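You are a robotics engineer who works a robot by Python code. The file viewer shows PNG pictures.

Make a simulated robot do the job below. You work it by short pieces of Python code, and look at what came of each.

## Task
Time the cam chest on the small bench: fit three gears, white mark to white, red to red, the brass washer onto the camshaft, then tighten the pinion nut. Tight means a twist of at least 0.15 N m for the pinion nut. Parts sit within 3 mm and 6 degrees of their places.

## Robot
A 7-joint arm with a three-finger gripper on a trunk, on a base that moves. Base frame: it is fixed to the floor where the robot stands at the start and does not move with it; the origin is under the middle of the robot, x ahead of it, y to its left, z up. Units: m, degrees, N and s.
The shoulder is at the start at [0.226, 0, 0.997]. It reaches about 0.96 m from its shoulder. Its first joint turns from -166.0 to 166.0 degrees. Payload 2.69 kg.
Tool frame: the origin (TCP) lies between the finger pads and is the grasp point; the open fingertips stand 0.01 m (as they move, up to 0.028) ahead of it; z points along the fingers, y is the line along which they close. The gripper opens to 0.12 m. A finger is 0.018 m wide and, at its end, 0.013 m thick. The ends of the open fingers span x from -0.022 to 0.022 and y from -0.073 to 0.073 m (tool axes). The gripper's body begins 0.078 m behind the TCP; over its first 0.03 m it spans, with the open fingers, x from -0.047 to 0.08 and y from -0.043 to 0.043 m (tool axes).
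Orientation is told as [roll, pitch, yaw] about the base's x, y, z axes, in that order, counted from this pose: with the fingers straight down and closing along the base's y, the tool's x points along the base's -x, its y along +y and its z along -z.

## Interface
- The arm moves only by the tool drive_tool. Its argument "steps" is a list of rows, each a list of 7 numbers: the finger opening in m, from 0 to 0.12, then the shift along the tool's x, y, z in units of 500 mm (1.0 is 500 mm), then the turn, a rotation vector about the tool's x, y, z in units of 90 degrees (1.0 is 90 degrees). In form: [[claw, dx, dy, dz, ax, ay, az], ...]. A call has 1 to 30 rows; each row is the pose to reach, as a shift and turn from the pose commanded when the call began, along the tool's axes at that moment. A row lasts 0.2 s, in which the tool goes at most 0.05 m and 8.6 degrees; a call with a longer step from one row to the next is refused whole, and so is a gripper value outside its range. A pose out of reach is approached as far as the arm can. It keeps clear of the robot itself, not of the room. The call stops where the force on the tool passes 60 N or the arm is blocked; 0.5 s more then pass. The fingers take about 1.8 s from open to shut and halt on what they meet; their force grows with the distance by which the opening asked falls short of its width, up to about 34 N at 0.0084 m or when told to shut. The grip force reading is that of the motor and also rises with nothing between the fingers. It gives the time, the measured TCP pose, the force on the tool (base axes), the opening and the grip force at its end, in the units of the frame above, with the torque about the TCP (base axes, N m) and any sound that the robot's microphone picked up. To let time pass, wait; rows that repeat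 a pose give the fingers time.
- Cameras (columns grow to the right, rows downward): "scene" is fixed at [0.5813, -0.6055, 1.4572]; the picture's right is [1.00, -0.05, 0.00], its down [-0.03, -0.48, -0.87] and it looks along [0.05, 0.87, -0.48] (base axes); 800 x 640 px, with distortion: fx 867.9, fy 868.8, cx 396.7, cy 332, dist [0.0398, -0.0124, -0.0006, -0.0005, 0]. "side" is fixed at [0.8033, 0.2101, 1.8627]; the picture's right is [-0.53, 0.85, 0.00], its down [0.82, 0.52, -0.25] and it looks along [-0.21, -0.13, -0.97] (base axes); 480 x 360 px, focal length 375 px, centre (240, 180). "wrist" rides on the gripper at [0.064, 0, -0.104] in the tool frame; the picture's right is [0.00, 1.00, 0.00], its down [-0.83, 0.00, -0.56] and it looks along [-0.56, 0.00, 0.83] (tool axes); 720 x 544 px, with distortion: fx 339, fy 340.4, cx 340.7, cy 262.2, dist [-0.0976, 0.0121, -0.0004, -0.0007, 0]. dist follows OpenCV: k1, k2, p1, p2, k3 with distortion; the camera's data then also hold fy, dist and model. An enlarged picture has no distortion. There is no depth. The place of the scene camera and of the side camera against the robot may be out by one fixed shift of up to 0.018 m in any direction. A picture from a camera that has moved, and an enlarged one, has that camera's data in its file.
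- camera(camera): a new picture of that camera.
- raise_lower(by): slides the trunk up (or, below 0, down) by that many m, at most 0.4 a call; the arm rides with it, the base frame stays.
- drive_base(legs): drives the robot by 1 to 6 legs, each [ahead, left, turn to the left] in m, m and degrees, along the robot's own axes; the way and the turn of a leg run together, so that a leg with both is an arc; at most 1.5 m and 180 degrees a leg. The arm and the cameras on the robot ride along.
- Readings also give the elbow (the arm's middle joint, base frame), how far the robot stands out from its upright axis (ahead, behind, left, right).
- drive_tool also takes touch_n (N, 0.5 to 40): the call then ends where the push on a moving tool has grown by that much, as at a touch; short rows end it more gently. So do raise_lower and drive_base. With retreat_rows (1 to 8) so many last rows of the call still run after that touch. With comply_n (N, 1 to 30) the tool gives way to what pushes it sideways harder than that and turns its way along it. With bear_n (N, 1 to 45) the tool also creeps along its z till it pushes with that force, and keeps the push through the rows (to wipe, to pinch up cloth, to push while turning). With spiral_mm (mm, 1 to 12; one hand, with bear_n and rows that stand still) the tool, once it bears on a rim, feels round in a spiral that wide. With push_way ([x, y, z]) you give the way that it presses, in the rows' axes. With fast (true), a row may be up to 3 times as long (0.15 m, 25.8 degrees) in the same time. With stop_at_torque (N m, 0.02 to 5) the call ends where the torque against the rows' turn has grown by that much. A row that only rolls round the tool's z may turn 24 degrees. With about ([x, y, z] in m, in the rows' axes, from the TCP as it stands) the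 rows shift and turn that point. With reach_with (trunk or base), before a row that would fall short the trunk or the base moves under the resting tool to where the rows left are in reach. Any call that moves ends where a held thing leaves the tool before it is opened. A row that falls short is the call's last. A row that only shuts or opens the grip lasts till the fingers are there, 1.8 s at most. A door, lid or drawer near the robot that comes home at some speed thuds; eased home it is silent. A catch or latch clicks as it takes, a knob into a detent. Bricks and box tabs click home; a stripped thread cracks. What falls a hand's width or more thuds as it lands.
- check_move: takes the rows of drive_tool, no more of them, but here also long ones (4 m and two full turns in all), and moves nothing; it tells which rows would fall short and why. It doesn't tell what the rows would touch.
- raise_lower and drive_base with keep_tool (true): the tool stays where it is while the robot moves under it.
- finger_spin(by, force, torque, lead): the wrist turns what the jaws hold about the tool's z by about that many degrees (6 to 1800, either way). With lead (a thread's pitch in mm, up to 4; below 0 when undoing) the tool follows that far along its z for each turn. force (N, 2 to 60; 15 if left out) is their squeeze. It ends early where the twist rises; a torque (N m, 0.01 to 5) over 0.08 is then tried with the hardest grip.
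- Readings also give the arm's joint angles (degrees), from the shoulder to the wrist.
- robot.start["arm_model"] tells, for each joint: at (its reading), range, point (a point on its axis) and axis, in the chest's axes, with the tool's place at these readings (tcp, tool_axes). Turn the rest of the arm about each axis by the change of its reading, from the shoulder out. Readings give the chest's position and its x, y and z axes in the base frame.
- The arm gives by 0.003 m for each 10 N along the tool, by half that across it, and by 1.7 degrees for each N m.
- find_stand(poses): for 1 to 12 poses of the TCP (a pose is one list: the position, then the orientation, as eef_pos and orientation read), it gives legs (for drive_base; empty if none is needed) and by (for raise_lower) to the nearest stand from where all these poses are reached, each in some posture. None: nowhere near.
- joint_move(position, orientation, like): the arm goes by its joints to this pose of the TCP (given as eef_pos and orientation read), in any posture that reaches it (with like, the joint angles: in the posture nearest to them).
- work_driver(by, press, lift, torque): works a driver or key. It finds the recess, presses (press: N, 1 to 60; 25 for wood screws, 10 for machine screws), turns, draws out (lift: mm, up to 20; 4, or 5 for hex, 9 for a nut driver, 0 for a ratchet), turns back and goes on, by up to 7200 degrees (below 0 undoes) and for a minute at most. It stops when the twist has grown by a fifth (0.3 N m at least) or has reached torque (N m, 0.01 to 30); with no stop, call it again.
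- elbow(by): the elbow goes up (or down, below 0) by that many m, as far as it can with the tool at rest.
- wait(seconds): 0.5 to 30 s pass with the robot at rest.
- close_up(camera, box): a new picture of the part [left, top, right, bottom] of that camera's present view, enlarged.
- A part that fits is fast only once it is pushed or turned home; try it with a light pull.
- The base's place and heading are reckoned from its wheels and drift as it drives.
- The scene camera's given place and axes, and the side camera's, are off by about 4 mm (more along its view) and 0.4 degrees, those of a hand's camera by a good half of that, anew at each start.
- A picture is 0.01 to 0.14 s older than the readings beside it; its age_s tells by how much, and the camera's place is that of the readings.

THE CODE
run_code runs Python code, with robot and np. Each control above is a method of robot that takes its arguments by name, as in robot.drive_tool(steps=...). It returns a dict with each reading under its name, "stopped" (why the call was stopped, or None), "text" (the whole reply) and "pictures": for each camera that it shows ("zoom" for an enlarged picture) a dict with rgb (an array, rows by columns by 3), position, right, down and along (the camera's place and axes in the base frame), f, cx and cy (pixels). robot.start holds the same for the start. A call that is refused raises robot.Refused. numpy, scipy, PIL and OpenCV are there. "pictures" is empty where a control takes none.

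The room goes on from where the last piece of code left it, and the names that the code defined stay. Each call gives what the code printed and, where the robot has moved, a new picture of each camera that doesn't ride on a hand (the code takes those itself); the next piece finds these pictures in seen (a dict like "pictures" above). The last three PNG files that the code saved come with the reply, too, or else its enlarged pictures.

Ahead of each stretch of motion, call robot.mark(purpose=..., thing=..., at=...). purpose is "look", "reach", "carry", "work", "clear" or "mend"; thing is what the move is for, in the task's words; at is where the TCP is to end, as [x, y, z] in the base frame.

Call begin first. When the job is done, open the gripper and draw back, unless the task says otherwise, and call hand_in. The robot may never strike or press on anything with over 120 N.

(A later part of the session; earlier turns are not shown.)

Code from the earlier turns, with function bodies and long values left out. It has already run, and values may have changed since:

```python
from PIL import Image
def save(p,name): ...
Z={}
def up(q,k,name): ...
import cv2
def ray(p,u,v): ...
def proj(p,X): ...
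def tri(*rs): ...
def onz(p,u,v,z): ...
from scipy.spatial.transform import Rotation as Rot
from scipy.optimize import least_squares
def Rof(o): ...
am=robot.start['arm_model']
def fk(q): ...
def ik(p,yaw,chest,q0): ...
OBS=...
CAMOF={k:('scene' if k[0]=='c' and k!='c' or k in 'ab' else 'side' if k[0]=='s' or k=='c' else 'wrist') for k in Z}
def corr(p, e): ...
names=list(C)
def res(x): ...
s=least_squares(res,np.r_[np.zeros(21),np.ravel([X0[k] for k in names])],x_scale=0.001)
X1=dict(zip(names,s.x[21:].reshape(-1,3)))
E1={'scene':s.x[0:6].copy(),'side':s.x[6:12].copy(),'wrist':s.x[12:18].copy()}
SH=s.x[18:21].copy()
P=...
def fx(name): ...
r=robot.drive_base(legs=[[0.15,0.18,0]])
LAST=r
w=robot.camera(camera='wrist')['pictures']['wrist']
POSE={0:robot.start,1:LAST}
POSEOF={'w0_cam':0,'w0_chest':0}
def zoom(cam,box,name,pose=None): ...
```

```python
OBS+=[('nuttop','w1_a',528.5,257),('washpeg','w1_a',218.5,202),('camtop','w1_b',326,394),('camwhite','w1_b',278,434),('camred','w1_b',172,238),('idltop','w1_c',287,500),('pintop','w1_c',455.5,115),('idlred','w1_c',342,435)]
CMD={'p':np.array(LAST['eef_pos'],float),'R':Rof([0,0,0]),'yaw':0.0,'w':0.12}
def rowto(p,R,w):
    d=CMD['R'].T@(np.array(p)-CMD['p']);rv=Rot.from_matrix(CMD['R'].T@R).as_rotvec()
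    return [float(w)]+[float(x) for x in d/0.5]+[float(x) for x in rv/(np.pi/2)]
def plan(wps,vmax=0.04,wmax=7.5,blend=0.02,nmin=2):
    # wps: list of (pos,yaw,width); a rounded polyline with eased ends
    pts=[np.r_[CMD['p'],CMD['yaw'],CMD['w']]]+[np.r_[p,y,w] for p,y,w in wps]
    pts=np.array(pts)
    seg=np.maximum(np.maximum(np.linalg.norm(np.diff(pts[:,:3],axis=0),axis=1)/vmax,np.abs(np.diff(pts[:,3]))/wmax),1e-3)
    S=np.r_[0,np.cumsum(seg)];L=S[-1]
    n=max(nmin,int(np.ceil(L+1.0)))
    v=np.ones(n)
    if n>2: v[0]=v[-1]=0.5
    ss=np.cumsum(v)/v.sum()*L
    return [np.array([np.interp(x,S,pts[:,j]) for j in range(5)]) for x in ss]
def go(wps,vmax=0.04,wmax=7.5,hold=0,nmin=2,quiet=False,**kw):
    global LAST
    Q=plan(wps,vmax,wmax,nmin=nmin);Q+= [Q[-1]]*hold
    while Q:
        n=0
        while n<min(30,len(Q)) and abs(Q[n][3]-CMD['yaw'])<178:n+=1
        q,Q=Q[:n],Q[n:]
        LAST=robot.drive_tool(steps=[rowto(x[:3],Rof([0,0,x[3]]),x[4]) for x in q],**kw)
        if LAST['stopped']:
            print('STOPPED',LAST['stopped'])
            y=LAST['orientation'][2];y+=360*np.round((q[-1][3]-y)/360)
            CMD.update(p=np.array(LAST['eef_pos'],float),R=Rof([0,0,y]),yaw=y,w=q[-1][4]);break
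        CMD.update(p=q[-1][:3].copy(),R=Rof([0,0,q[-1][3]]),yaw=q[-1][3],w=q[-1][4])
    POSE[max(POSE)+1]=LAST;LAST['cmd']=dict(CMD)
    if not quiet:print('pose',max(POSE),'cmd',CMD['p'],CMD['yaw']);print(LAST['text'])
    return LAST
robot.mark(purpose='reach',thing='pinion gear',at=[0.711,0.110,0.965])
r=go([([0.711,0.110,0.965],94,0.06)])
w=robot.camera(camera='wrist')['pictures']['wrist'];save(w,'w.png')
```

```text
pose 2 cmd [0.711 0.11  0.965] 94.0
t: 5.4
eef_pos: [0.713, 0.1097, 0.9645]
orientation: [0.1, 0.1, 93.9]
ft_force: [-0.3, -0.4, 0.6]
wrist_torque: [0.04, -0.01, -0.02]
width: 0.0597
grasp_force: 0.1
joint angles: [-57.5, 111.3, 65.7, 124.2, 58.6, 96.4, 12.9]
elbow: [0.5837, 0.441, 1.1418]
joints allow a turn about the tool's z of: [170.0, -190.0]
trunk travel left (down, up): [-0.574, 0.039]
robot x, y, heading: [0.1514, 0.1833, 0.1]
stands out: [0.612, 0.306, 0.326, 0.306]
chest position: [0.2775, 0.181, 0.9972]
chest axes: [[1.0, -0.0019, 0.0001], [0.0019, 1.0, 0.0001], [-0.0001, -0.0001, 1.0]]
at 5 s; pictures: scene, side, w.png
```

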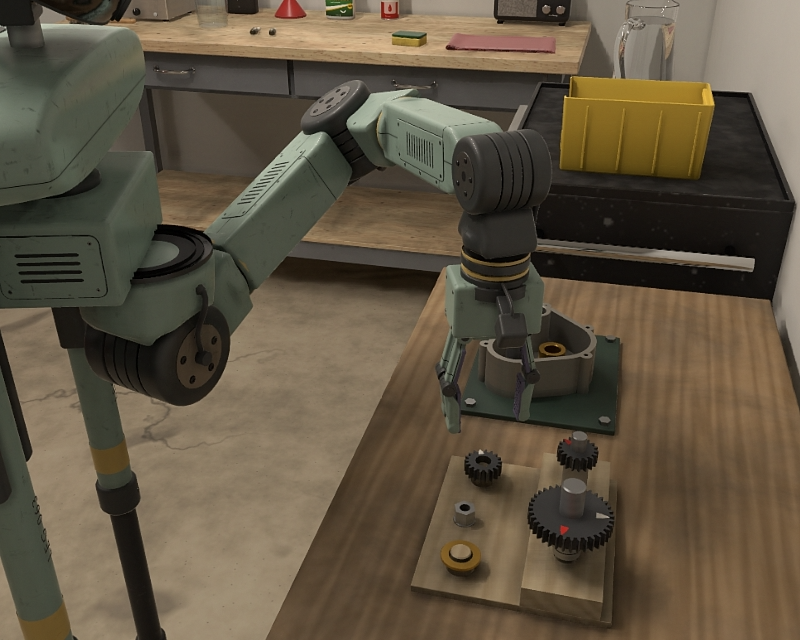

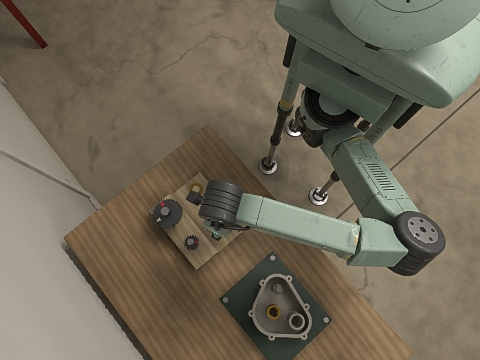

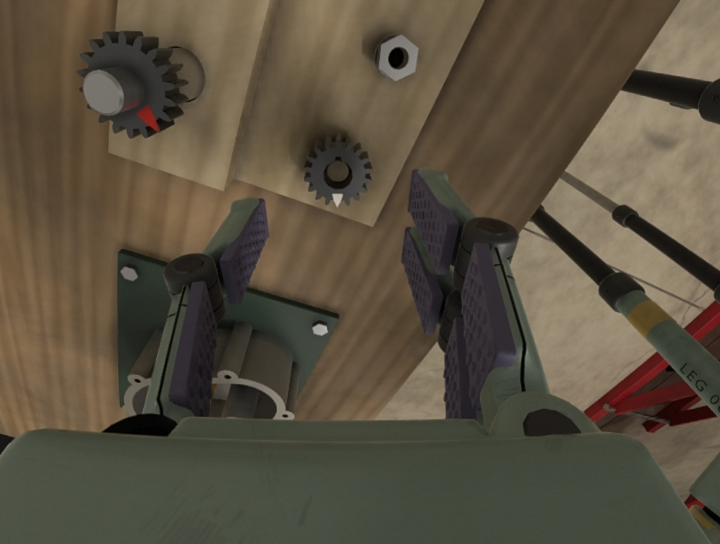

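```python
zoom('wrist',[278,125,398,216],'w2_pin')
zoom('wrist',[338,12,458,103],'w2_nut')
zoom('wrist',[55,25,215,146],'w2_idl')
```

```text
at 5 s; pictures: w2_pin.png, w2_nut.png, w2_idl.png
```

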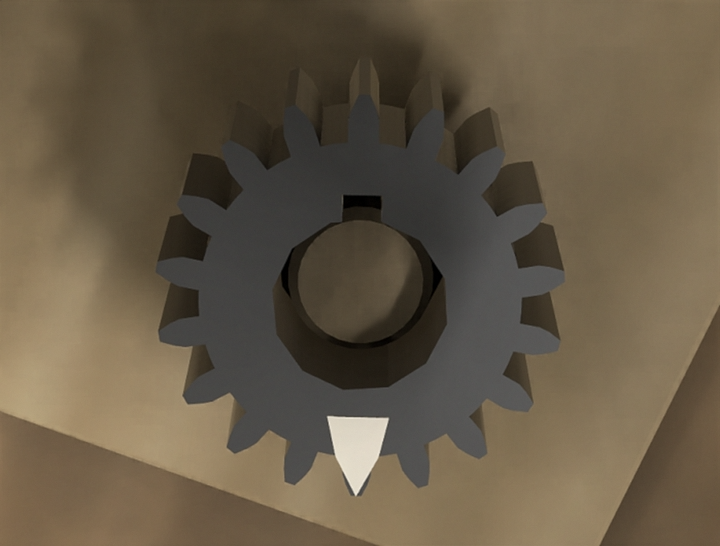

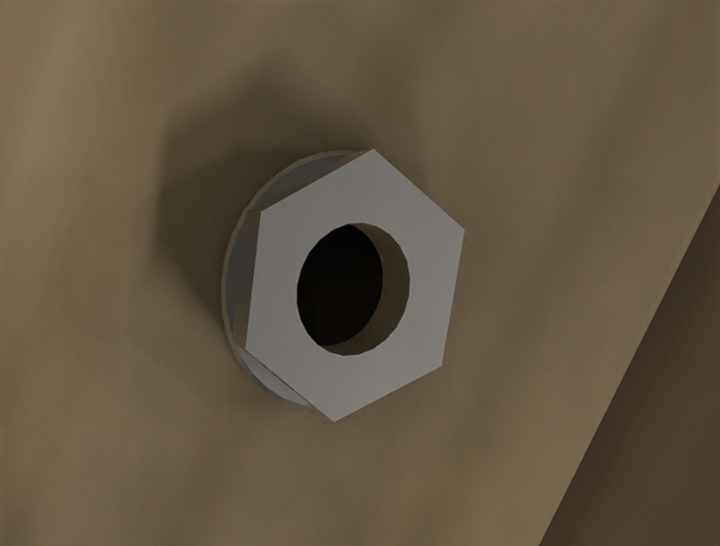

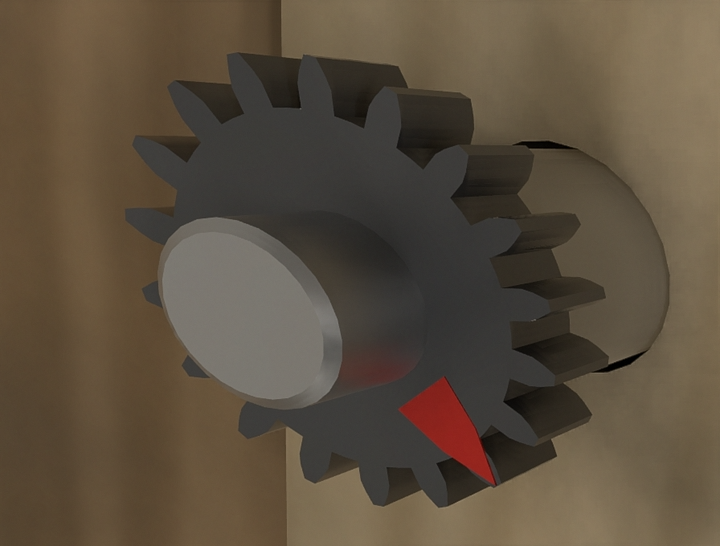

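```python
zoom('wrist',[105,240,350,425],'w2_ch')
zoom('wrist',[205,160,465,356],'w2_f')
zoom('scene',[420,360,573,482],'c2_f')
print(Z['w2_f']['position'],Z['w2_f']['right'],Z['w2_f']['down'],Z['w2_f']['along'])
for n in ('w0_cam','w1_a','w2_f'):
    r=POSE[POSEOF[n]];R=Rof(r['orientation']);q=Z[n]
    print(R.T@(q['position']-r['eef_pos']),R.T@q['right'],R.T@q['along'])
    a_,R_=fk(r['joint angles']);print('   fk',a_+r['chest position']-r['eef_pos'])
```

```text
[0.7178 0.0469 1.0702] [-0.9974 -0.0713  0.0007] [-0.059   0.8314  0.5526] [-0.0399  0.5512 -0.8335]
[ 0.0616  0.0013 -0.1042] [0.005  1.     0.0029] [-0.5562  0.0003  0.8311]
   fk [ 0.0018  0.0003 -0.0002]
[ 0.0628  0.0014 -0.1052] [0.0034 1.     0.001 ] [-0.5557  0.001   0.8314]
   fk [0.0014 0.0002 0.0002]
[ 0.0632 -0.0003 -0.1056] [0.0033 0.9999 0.0011] [-0.5541  0.0009  0.8325]
   fk [0.0006 0.0003 0.0004]
at 5 s; pictures: w2_ch.png, w2_f.png, c2_f.png
```

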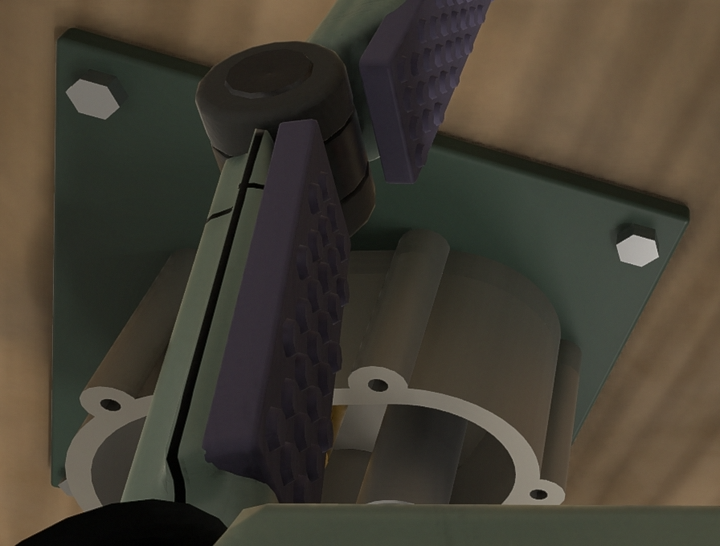

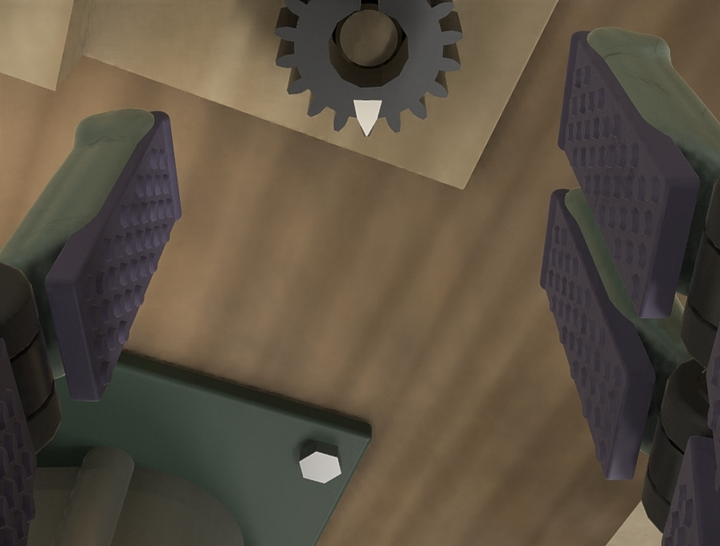

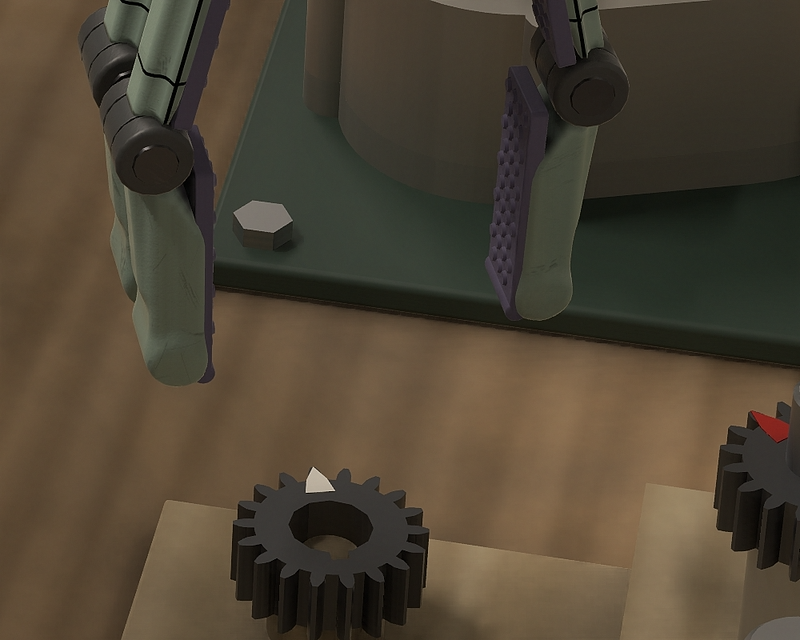

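```python
OBS+=[('pintop','w2_pin',360.5,304.5),('nuttop','w2_nut',353.5,289.5),('idltop','w2_idl',244,314),('idlred','w2_idl',495,486),
('b2','w2_ch',93,99),('b1','w2_ch',637,250),('h3','w2_ch',110.5,404.5),('h2','w2_ch',378,385.5),('h1','w2_ch',538.5,494)]
def orth(B):
    U,_,Vt=np.linalg.svd(B);return U@Vt
def rv(v): return Rot.from_rotvec(v).as_matrix()
def lg(R): return Rot.from_matrix(R).as_rotvec()
Mp0=np.array([0.0635,0,-0.1045]);MR0=orth(np.c_[[0,1,0],[-0.8315,0,-0.5555],[-0.5555,0,0.8315]])
# known points of the tool: (picture,u,v,tool xyz or (x,y,name of z),sigma px)
KN=[('c0_fing',321,245,[0.022,0.06,0.01],4),('c0_fing',390,243,[0.004,0.06,0.01],4),('c0_fing',420,242,[-0.004,0.06,0.01],4),('c0_fing',488,240,[-0.022,0.06,0.01],4),
('w2_f',572,31,[0.022,0.03,'z60'],4),('w2_f',558,148,[0.004,0.03,'z60'],4),('w2_f',551,190,[-0.004,0.03,'z60'],4),('w2_f',540,287,[-0.022,0.03,'z60'],4),('w2_f',169,112,[0.009,-0.03,'z60'],4),('w2_f',181,216,[-0.009,-0.03,'z60'],4),
('c2_f',214,383,[0.022,0.03,'z60'],4),('c2_f',507,319,[0.009,-0.03,'z60'],4),('c2_f',485,266,[-0.009,-0.03,'z60'],4)]
SOL={'scene':E1['scene'],'side':E1['side'],'sh':SH,'Mg':np.zeros(6),'Me':np.zeros(6),'drift':np.zeros(3),'z60':np.array([0.025])}
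for k in X1:SOL['X'+k]=X1[k].copy()
def toolpose(i,S=None):
    S=S or SOL;r=POSE[i];e=S.get('T%d'%i,np.zeros(6))
    p=np.array(r['eef_pos'])+e[:3];R=rv(e[3:])@Rof(r['orientation'])
    return p,R
def toolw(i,S):
    p,R=toolpose(i,S)
    if i==0:
        D=rv([0,0,S['drift'][2]]);p=D@p+np.r_[S['drift'][:2],0];R=D@R
    return p,R
def cam(name,S=None):
    S=S or SOL;c=CAMOF[name]
    if c!='wrist':
        q=corr(Z[name],S[c]);q['position']=q['position']+S['sh'];return q
    p,R=toolw(POSEOF[name],S);m=S['Mg']+S['Me']
    q=dict(Z[name]);q['position']=p+R@(Mp0+m[:3]);q['right'],q['down'],q['along']=(R@rv(m[3:])@MR0).T
    return q
EXTRA=[]
def ba(verbose=True):
    poses=sorted({POSEOF[o[1]] for o in OBS if CAMOF[o[1]]=='wrist'}|{POSEOF.get(k[0],0) for k in KN})
    for i in poses:SOL.setdefault('T%d'%i,np.zeros(6))
    for o in OBS:
        if 'X'+o[0] not in SOL:SOL['X'+o[0]]=tri(*[ray(cam(q[1]),q[2],q[3]) for q in OBS if q[0]==o[0]])[0]
    for k in KN:
        for t in k[3]:
            if isinstance(t,str):SOL.setdefault(t,np.array([0.02 if t[0]=='z' else 0.]))
    wp={POSEOF[n]:n for n in Z if CAMOF[n]=='wrist'}
    keys=list(SOL);ix=np.cumsum([0]+[len(SOL[k]) for k in keys])
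    used={o[1] for o in OBS}|{k[0] for k in KN}
    def un(x):return {k:x[ix[j]:ix[j+1]] for j,k in enumerate(keys)}
    def res(x):
        S=un(x);PP={n:cam(n,S) for n in used};r=[]
        for o in OBS:r.append((proj(PP[o[1]],S['X'+o[0]])[0]-o[2:4])/(o[4] if len(o)>4 else 1.0))
        for n,u,v,t,sg in KN:
            p,R=toolw(POSEOF.get(n,0),S);t=[S[a][0] if isinstance(a,str) else a for a in t]
            r.append((proj(PP[n],p+R@t)[0]-[u,v])/sg)
        for c in('scene','side'):r+=[S[c][:3]/.004,S[c][3:]/.007]
        r+=[S['sh']/.012,S['Me'][:3]/.002,S['Me'][3:]/.004,S['Mg'][:3]/.001,S['Mg'][3:]/.01,S['drift']/[.005,.005,.01]]
        for i in poses:
            e=S['T%d'%i];r+=[e[:3]/.0006,e[3:]/.0015]
            p,R=toolpose(i,S)
            if i in wp:
                q=Z[wp[i]];r+=[(p+R@(Mp0+S['Mg'][:3])-q['position'])/.0006,lg(R@rv(S['Mg'][3:])@MR0@orth(np.c_[q['right'],q['down'],q['along']]).T)/.0015]
        hs=np.array([S['Xh%d'%j][2] for j in(1,2,3,4,6)]);r.append((hs-hs.mean())/.0001)
        r+=[[(S['Xb1'][2]-S['Xb2'][2])/.0001,(S['Xcamred'][2]-S['Xcamwhite'][2])/.0002]]
        for f in EXTRA:r.append(np.atleast_1d(f(S)))
        return np.concatenate(r)
    s=least_squares(res,np.concatenate([SOL[k] for k in keys]),x_scale=0.001,method='lm',ftol=1e-5)
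    SOL.update({k:v.copy() for k,v in un(s.x).items()})
    e=np.linalg.norm(s.fun[:2*len(OBS)].reshape(-1,2),axis=1)
    print('rms',np.sqrt(np.mean(s.fun**2)).round(2),'worst',[(OBS[j][:2],e[j].round(1)) for j in np.argsort(-e)[:4]])
    if verbose:
        print('KN',s.fun[2*len(OBS):2*len(OBS)+2*len(KN)].round(1))
        for k in keys:print(k,SOL[k])
import time;t=time.time();ba();print(time.time()-t)
def rect(name,c,z,half,n=800,yaw=None):
    q=cam(name) if isinstance(name,str) else name
    g=np.linspace(-half,half,n);xx,yy=np.meshgrid(g,-g)
    uv=proj(q,np.c_[xx.ravel()+c[0],yy.ravel()+c[1],np.full(n*n,z)]).reshape(n,n,2).astype(np.float32)
    return cv2.remap(q['rgb'],uv[...,0],uv[...,1],cv2.INTER_CUBIC)
def gam(im,g=0.6):return (255*(im/255.)**g).astype(np.uint8)
Image.fromarray(gam(rect('w2_pin',SOL['Xpintop'],SOL['Xpintop'][2],0.025,1001))).save('r.png')
```

```text
rms 0.41 worst [(('idltop', 's_gears'), np.float64(1.3)), (('crank', 's_chest'), np.float64(1.1)), (('h1', 'w0_chest'), np.float64(1.1)), (('camwhite', 'w0_cam'), np.float64(1.0))]
KN [-0.   0.1 -0.3  0.1 -0.2  0.1 -0.2  0.  -0.1 -0.1 -0.1 -0.9  0.2 -0.   0.  -1.  -0.1  0.1  0.3 -0.2  0.5 -1.  -0.1 -0.4 -0.2 -0.1]
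scene [ 0.0017  0.0002 -0.003  -0.0067  0.0024  0.0035]
side [ 0.0025  0.0001  0.002  -0.0048  0.0014  0.0029]
sh [-0.0013 -0.0084 -0.0068]
Mg [-0.0005  0.0006 -0.0004  0.0017  0.0001 -0.004 ]
Me [ 0.0025  0.0011  0.0004  0.0004 -0.0027 -0.0002]
drift [-0.0005  0.0028 -0.001 ]
z60 [0.0264]
Xcamtop [ 0.7692 -0.0283  0.9615]
Xidltop [0.7974 0.0622 0.9475]
Xnuttop [0.6861 0.0486 0.8733]
Xpintop [0.713  0.1098 0.8834]
Xwashpeg [ 0.6741 -0.0143  0.8762]
Xcamwhite [ 0.8014 -0.0382  0.9317]
Xcamred [ 0.7541 -0.058   0.9317]
Xidlred [0.7873 0.0792 0.9312]
Xcrank [0.78   0.2979 0.9526]
Xbush [0.8307 0.3197 0.8926]
Xboss [0.8186 0.3732 0.9208]
Xh1 [0.7439 0.3095 0.9093]
Xh2 [0.7861 0.261  0.9093]
Xh3 [0.8605 0.2747 0.9093]
Xh4 [0.8799 0.3425 0.9093]
Xh6 [0.7784 0.3779 0.9093]
Xb1 [0.7187 0.2527 0.8621]
Xb2 [0.8706 0.2057 0.8622]
T0 [ 0.0007  0.0003 -0.0003 -0.0006 -0.0002  0.0004]
T1 [ 0.0003  0.0003  0.     -0.     -0.0003 -0.0005]
T2 [ 0.0002 -0.      0.0004 -0.0005  0.0005 -0.0002]
1.5170249938964844
at 5 s; pictures: r.png
```

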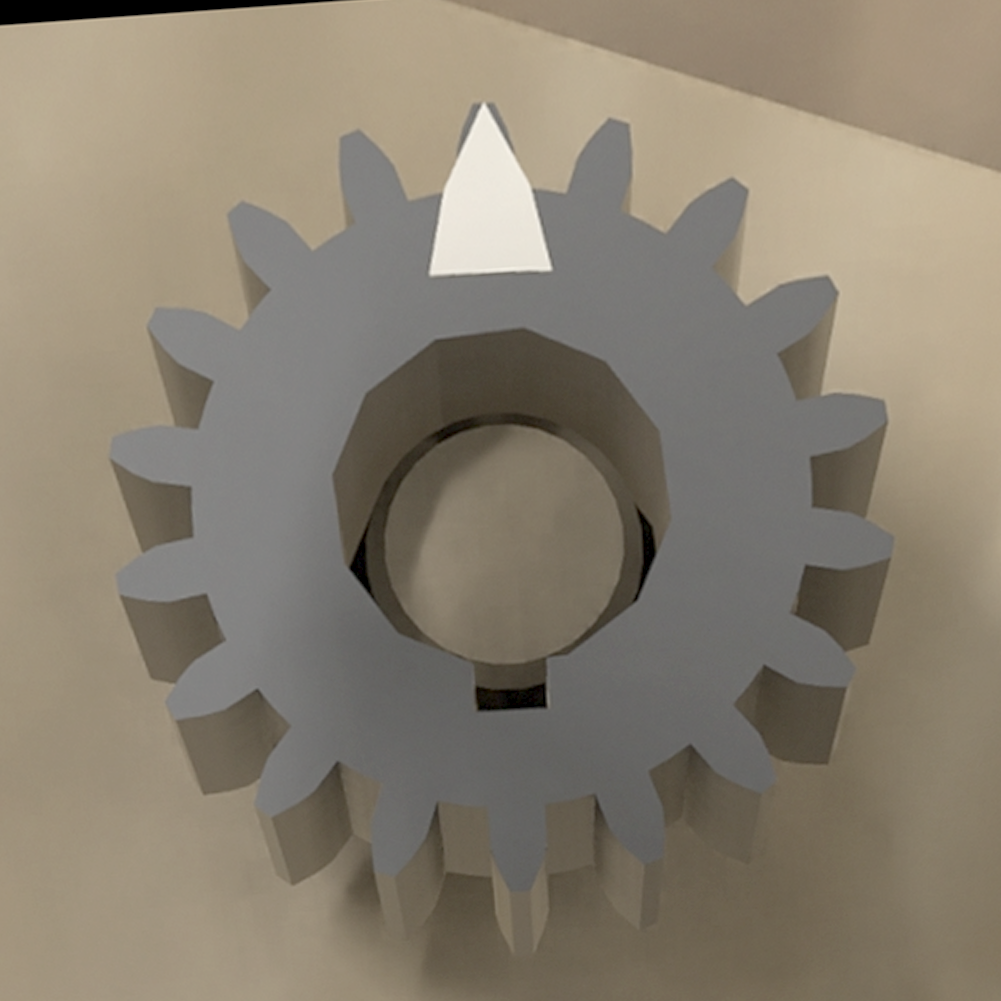

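```python
from scipy.ndimage import map_coordinates,gaussian_filter
def crop(name,box,k,out,g=0.7,pts=None):
    im=Image.fromarray(gam(Z[name]['rgb'],g)).crop(box);im=im.resize((im.width*k,im.height*k),Image.BICUBIC)
    a=np.array(im)
    if pts is not None:
        for u,v in proj(cam(name),pts):
            cv2.circle(a,(int(round((u-box[0]+.5)*k-.5)),int(round((v-box[1]+.5)*k-.5))),1,(0,255,0),-1)
    if out:Image.fromarray(a).save(out)
    return a
def circ(c,z,r,n=60):
    t=np.linspace(0,2*np.pi,n,endpoint=False);return np.c_[c[0]+r*np.cos(t),c[1]+r*np.sin(t),np.full(n,z)]
def zat(name,c,u,v):
    o,d=ray(cam(name),u,v);t=(np.array(c[:2])-o[:2])@d[:2]/(d[:2]@d[:2]);X=o+t*d
    return X[2],np.linalg.norm(X[:2]-c[:2])
crop('c_chest',(205,125,365,305),5,'k1.png')
crop('w0_chest',(300,245,450,370),6,'k2.png')
crop('s_chest',(170,65,245,135),10,'k3.png')
```

```text
at 5 s; pictures: k1.png, k2.png, k3.png
```

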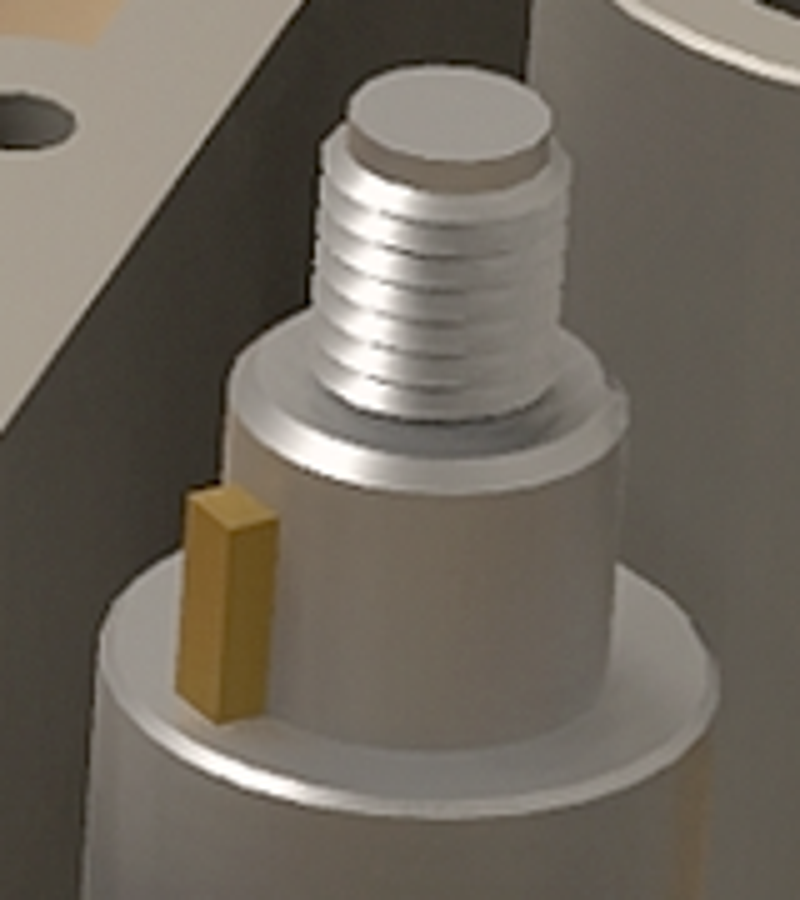

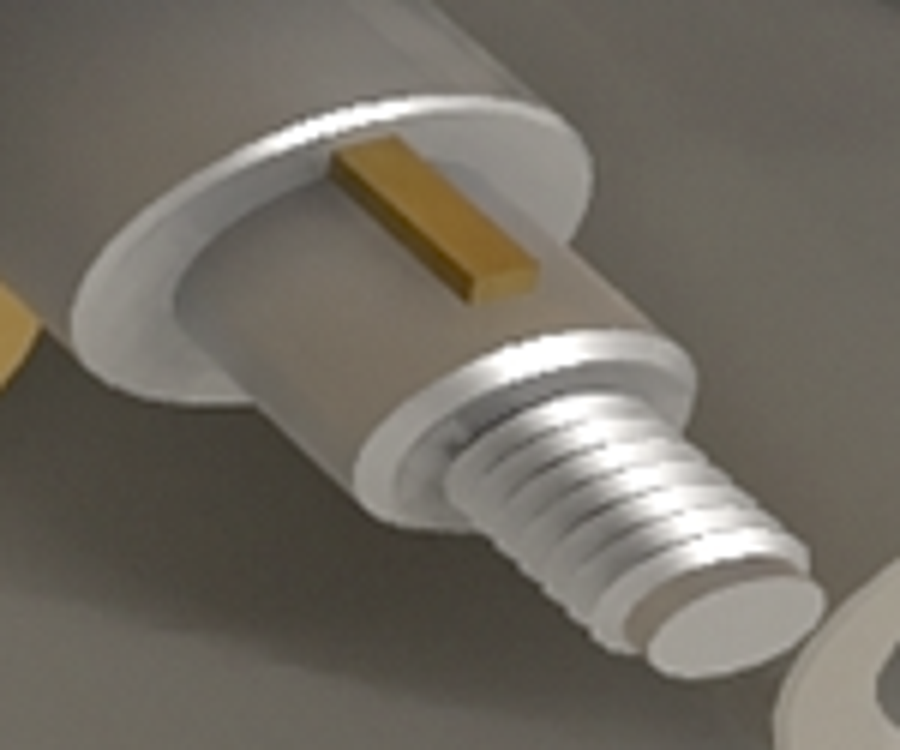

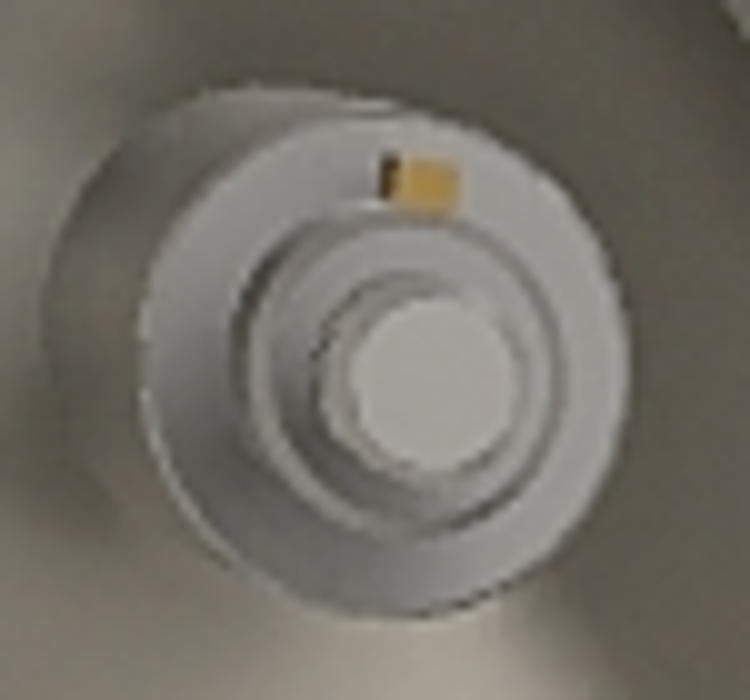

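```python
def unc(box,k,u,v):return (box[0]+(u+.5)/k-.5,box[1]+(v+.5)/k-.5)
B1=((205,125),5);B2=((300,245),6);B3=((170,65),10)
def setobs(k,n,uv,sg=1.0):
    OBS[:]=[o for o in OBS if not(o[0]==k and o[1]==n)];OBS.append((k,n,uv[0],uv[1],sg))
setobs('crank','c_chest',unc(*B1,450,114),.5);setobs('crank','w0_chest',unc(*B2,736,626),.5);setobs('crank','s_chest',unc(*B3,436,381),.5)
setobs('keyA','c_chest',unc(*B1,231,530),.5);setobs('keyA','w0_chest',unc(*B2,474,279),.5);setobs('keyA','s_chest',unc(*B3,400,155),.5)
setobs('keyB','c_chest',unc(*B1,187,497),.5);setobs('keyB','w0_chest',unc(*B2,540,262),.5);setobs('keyB','s_chest',unc(*B3,461,161),.5)
setobs('shoulder','c_chest',unc(*B1,410,665),1.5);setobs('shoulder','w0_chest',unc(*B2,335,252),1);setobs('shoulder','s_chest',unc(*B3,386,366),.5)
setobs('journal','c_chest',unc(*B1,427,392),1);setobs('journal','w0_chest',unc(*B2,525,430),1);setobs('journal','s_chest',unc(*B3,408,372),.7)
ba(False)
X=lambda k:SOL['X'+k]
for k in('crank','keyA','keyB','shoulder','journal','bush','boss'):print(k,X(k))
ang=lambda v:np.degrees(np.arctan2(v[1],v[0]))
kc=(X('keyA')+X('keyB'))/2-X('crank');print('key dir',ang(kc),np.linalg.norm(kc[:2]),np.linalg.norm(X('keyA')-X('keyB')))
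print('crank->bush',ang(X('bush')-X('crank')),np.linalg.norm((X('bush')-X('crank'))[:2]),'bush->boss',ang(X('boss')-X('bush')),np.linalg.norm((X('bush')-X('boss'))[:2]))
tip=onz(cam('w2_pin'),365,95,X('pintop')[2]);print(tip,zat('w2_pin',tip,365,58))
tip=onz(cam('c_pin'),332,254,X('pintop')[2]);print(tip,zat('c_pin',tip,331,318))
tip=onz(cam('c_cam'),401,456,X('camred')[2]-.0003);print(tip,zat('c_cam',tip,394,529))
tip=onz(cam('c_idl'),422,246,X('camred')[2]-.0003);print(tip,zat('c_idl',tip,415,315))
```

```text
rms 0.38 worst [(('idltop', 's_gears'), np.float64(1.3)), (('h1', 'w0_chest'), np.float64(1.1)), (('camwhite', 'w0_cam'), np.float64(1.0)), (('pintop', 's_board'), np.float64(1.0))]
crank [0.7801 0.2984 0.9526]
keyA [0.7713 0.293  0.9368]
keyB [0.77   0.2957 0.9368]
shoulder [0.7802 0.2986 0.9272]
journal [0.7801 0.2984 0.9398]
bush [0.8306 0.3196 0.8928]
boss [0.8185 0.373  0.921 ]
key dir -156.76732870252403 0.010295478934392229 0.0030644900373358566
crank->bush 22.824800607787004 0.05472669296935664 bush->boss 102.7817362669868 0.05477859191280805
[0.7139 0.0903 0.8835] (np.float64(0.8694692366211227), np.float64(6.147844062263218e-05))
[0.707  0.0912 0.8835] (np.float64(0.8695226757393718), np.float64(0.00046043304516650015))
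[ 0.7613 -0.0652  0.9315] (np.float64(0.917728199569012), np.float64(0.0003300078724286307))
[0.795  0.043  0.9315] (np.float64(0.9176296865554006), np.float64(0.00027928327992581925))
at 5 s; pictures: none, as the robot has not moved
```

```python
p,R=toolpose(2);print(p,X('pintop'))
CMD.update(p=p.copy(),yaw=93.9,R=Rof([0,0,93.9]))
tp=X('pintop')+[0.0006,0.0002,0];tp[2]=0.8968
robot.mark(purpose='reach',thing='pinion gear',at=tp.tolist())
r=go([(tp+[0,0,0.025],102.6,0.052),(tp,102.6,0.052)],vmax=0.025,quiet=True);print(r['eef_pos'],r['ft_force'])
if not r['stopped']:
    r=go([(tp,102.6,0.031)],nmin=1,hold=1)
zoom('wrist',[240,150,440,301],'w4_pin')
zoom('scene',[415,400,548,506],'c4_pin')
```

```text
[0.7132 0.1097 0.9649] [0.713  0.1098 0.8835]
[0.7129, 0.1109, 0.896] [0.0, -0.7, 0.5]
pose 4 cmd [0.7136 0.11   0.8968] 102.6
t: 8.2
eef_pos: [0.7129, 0.1109, 0.8962]
orientation: [0.2, -0.1, 102.4]
ft_force: [-0.6, 0.1, -0.2]
mean force: [-0.06, 0.17, -0.06]
wrist_torque: [0.0, -0.01, 0.02]
width: 0.0385
grasp_force: 26.5
joint angles: [-58.1, 109.1, 74.6, 129.9, 65.5, 89.1, 3.3]
elbow: [0.585, 0.4474, 1.1239]
joints allow a turn about the tool's z of: [170.0, -180.0]
trunk travel left (down, up): [-0.574, 0.039]
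robot x, y, heading: [0.1515, 0.1833, 0.1]
stands out: [0.609, 0.306, 0.336, 0.306]
chest position: [0.2776, 0.181, 0.9972]
chest axes: [[1.0, -0.0019, 0.0], [0.0019, 1.0, 0.0], [0.0, 0.0, 1.0]]
at 8 s; pictures: scene, side, w4_pin.png, c4_pin.png
```

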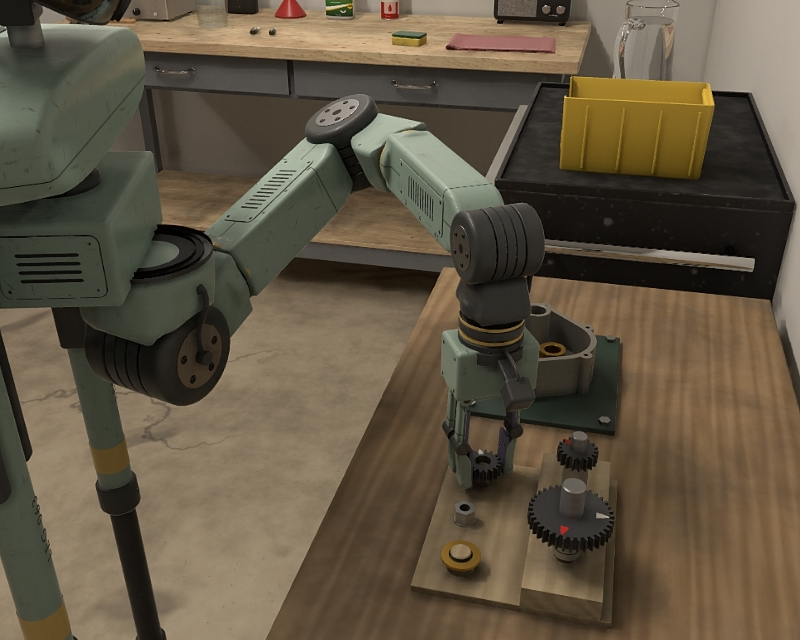

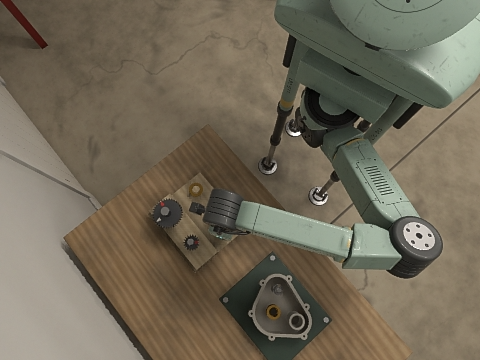

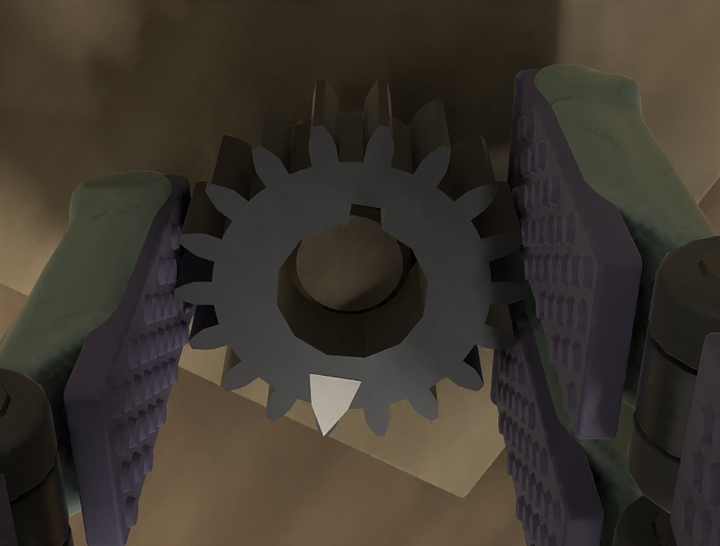

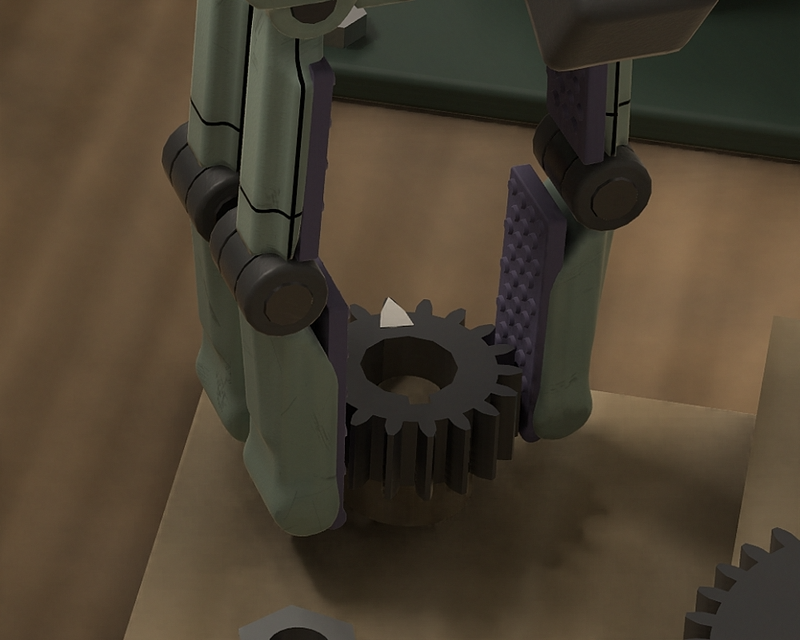

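```python
ck=X('crank').copy()
tgt=np.array([ck[0]+0.0003,ck[1]-0.0004,0.986])
robot.mark(purpose='carry',thing='pinion gear',at=[tgt[0],tgt[1],0.954])
r=go([(tp+[0,0,0.025],102.6,0.031),(tp+[0.012,0.035,0.07],88,0.031),(tgt+[-0.012,-0.035,0.012],43,0.031),(tgt,33,0.031)],vmax=0.035)
w=robot.camera(camera='wrist')['pictures']['wrist'];save(w,'w.png')
zoom('wrist',[240,150,440,301],'w5_pin')
zoom('scene',[455,265,588,371],'c5_pin')
```

```text
pose 5 cmd [0.7804 0.298  0.986 ] 33.0
t: 10.9
eef_pos: [0.7816, 0.2981, 0.9854]
orientation: [0.0, 0.3, 32.8]
ft_force: [-0.1, 0.8, -0.8]
wrist_torque: [-0.01, 0.0, 0.01]
width: 0.0385
grasp_force: 26.6
joint angles: [-74.4, 106.4, 67.0, 108.8, 66.1, 105.3, 106.0]
elbow: [0.4988, 0.5019, 1.11]
joints allow a turn about the tool's z of: [70.0, -50.0]
trunk travel left (down, up): [-0.574, 0.039]
robot x, y, heading: [0.1514, 0.1832, 0.1]
stands out: [0.681, 0.306, 0.392, 0.306]
chest position: [0.2766, 0.181, 0.9972]
chest axes: [[1.0, -0.0019, 0.0], [0.0019, 1.0, 0.0001], [0.0, -0.0001, 1.0]]
at 11 s; pictures: scene, side, w.png, w5_pin.png, c5_pin.png
```

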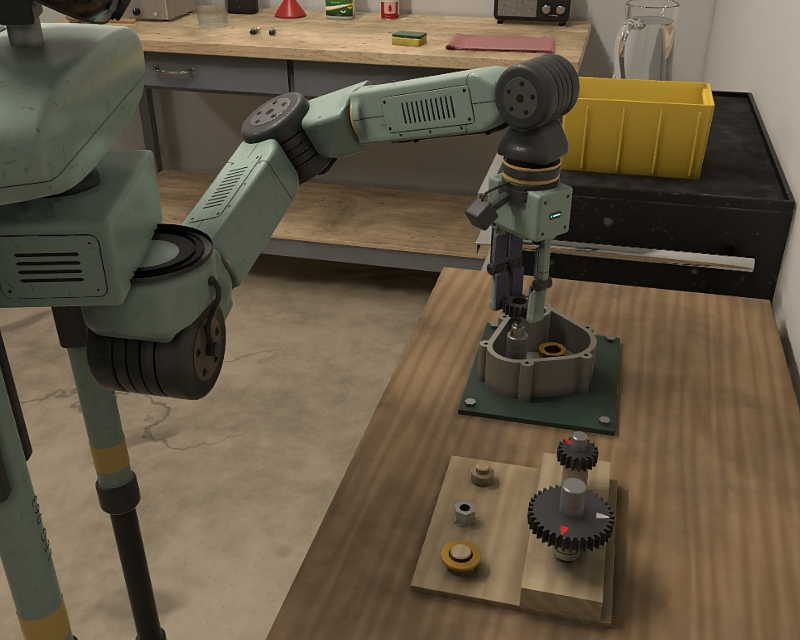

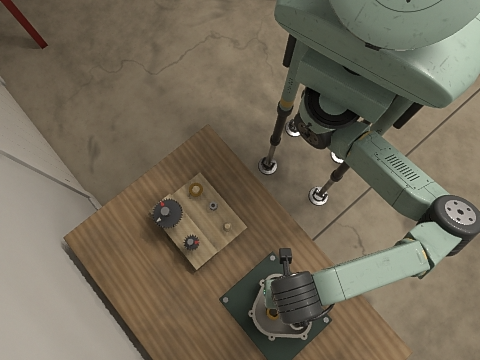

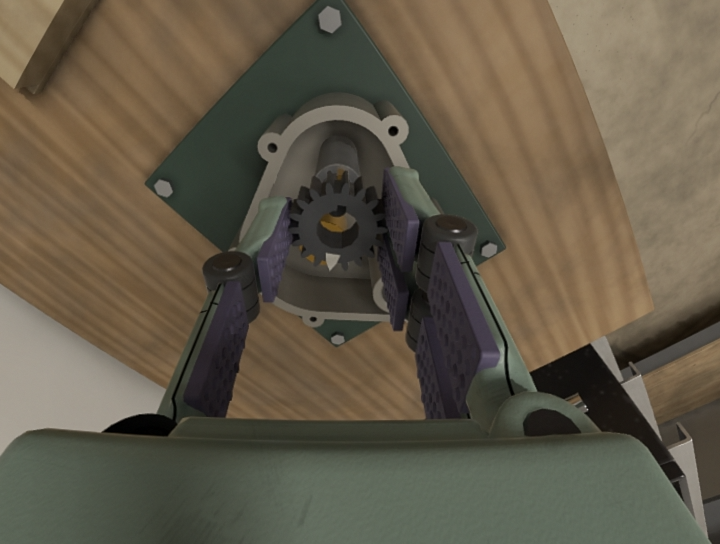

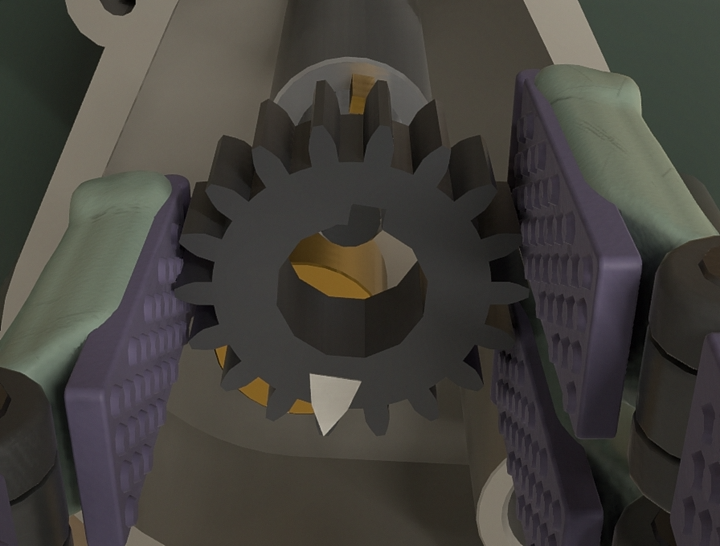

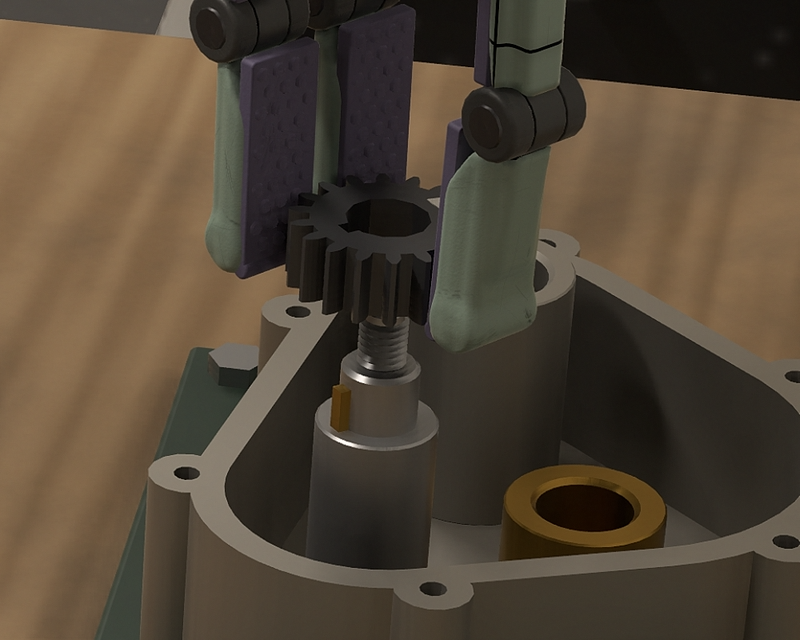

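```python
zoom('wrist',[225,0,445,166],'w5_a')
zoom('wrist',[265,280,385,371],'w5_b')
zoom('wrist',[135,110,295,231],'w5_c')
def pred(n):
    q=cam(n);h,w_=q['rgb'].shape[:2]
    print(n,{k[1:]:tuple(proj(q,v)[0].round(1).tolist()) for k,v in SOL.items() if k[0]=='X' and (0<proj(q,v)[0]).all() and (proj(q,v)[0]<[w_,h]).all()})
for n in('w5_a','w5_b','w5_c'):pred(n)
```

```text
w5_a {'h1': (543.6, 440.6), 'h2': (178.5, 493.5), 'b1': (349.1, 81.7)}
w5_b {'h4': (307.8, 244.2)}
w5_c {'h2': (630.3, 195.4), 'b2': (156.2, 365.3)}
at 11 s; pictures: w5_a.png, w5_b.png, w5_c.png
```

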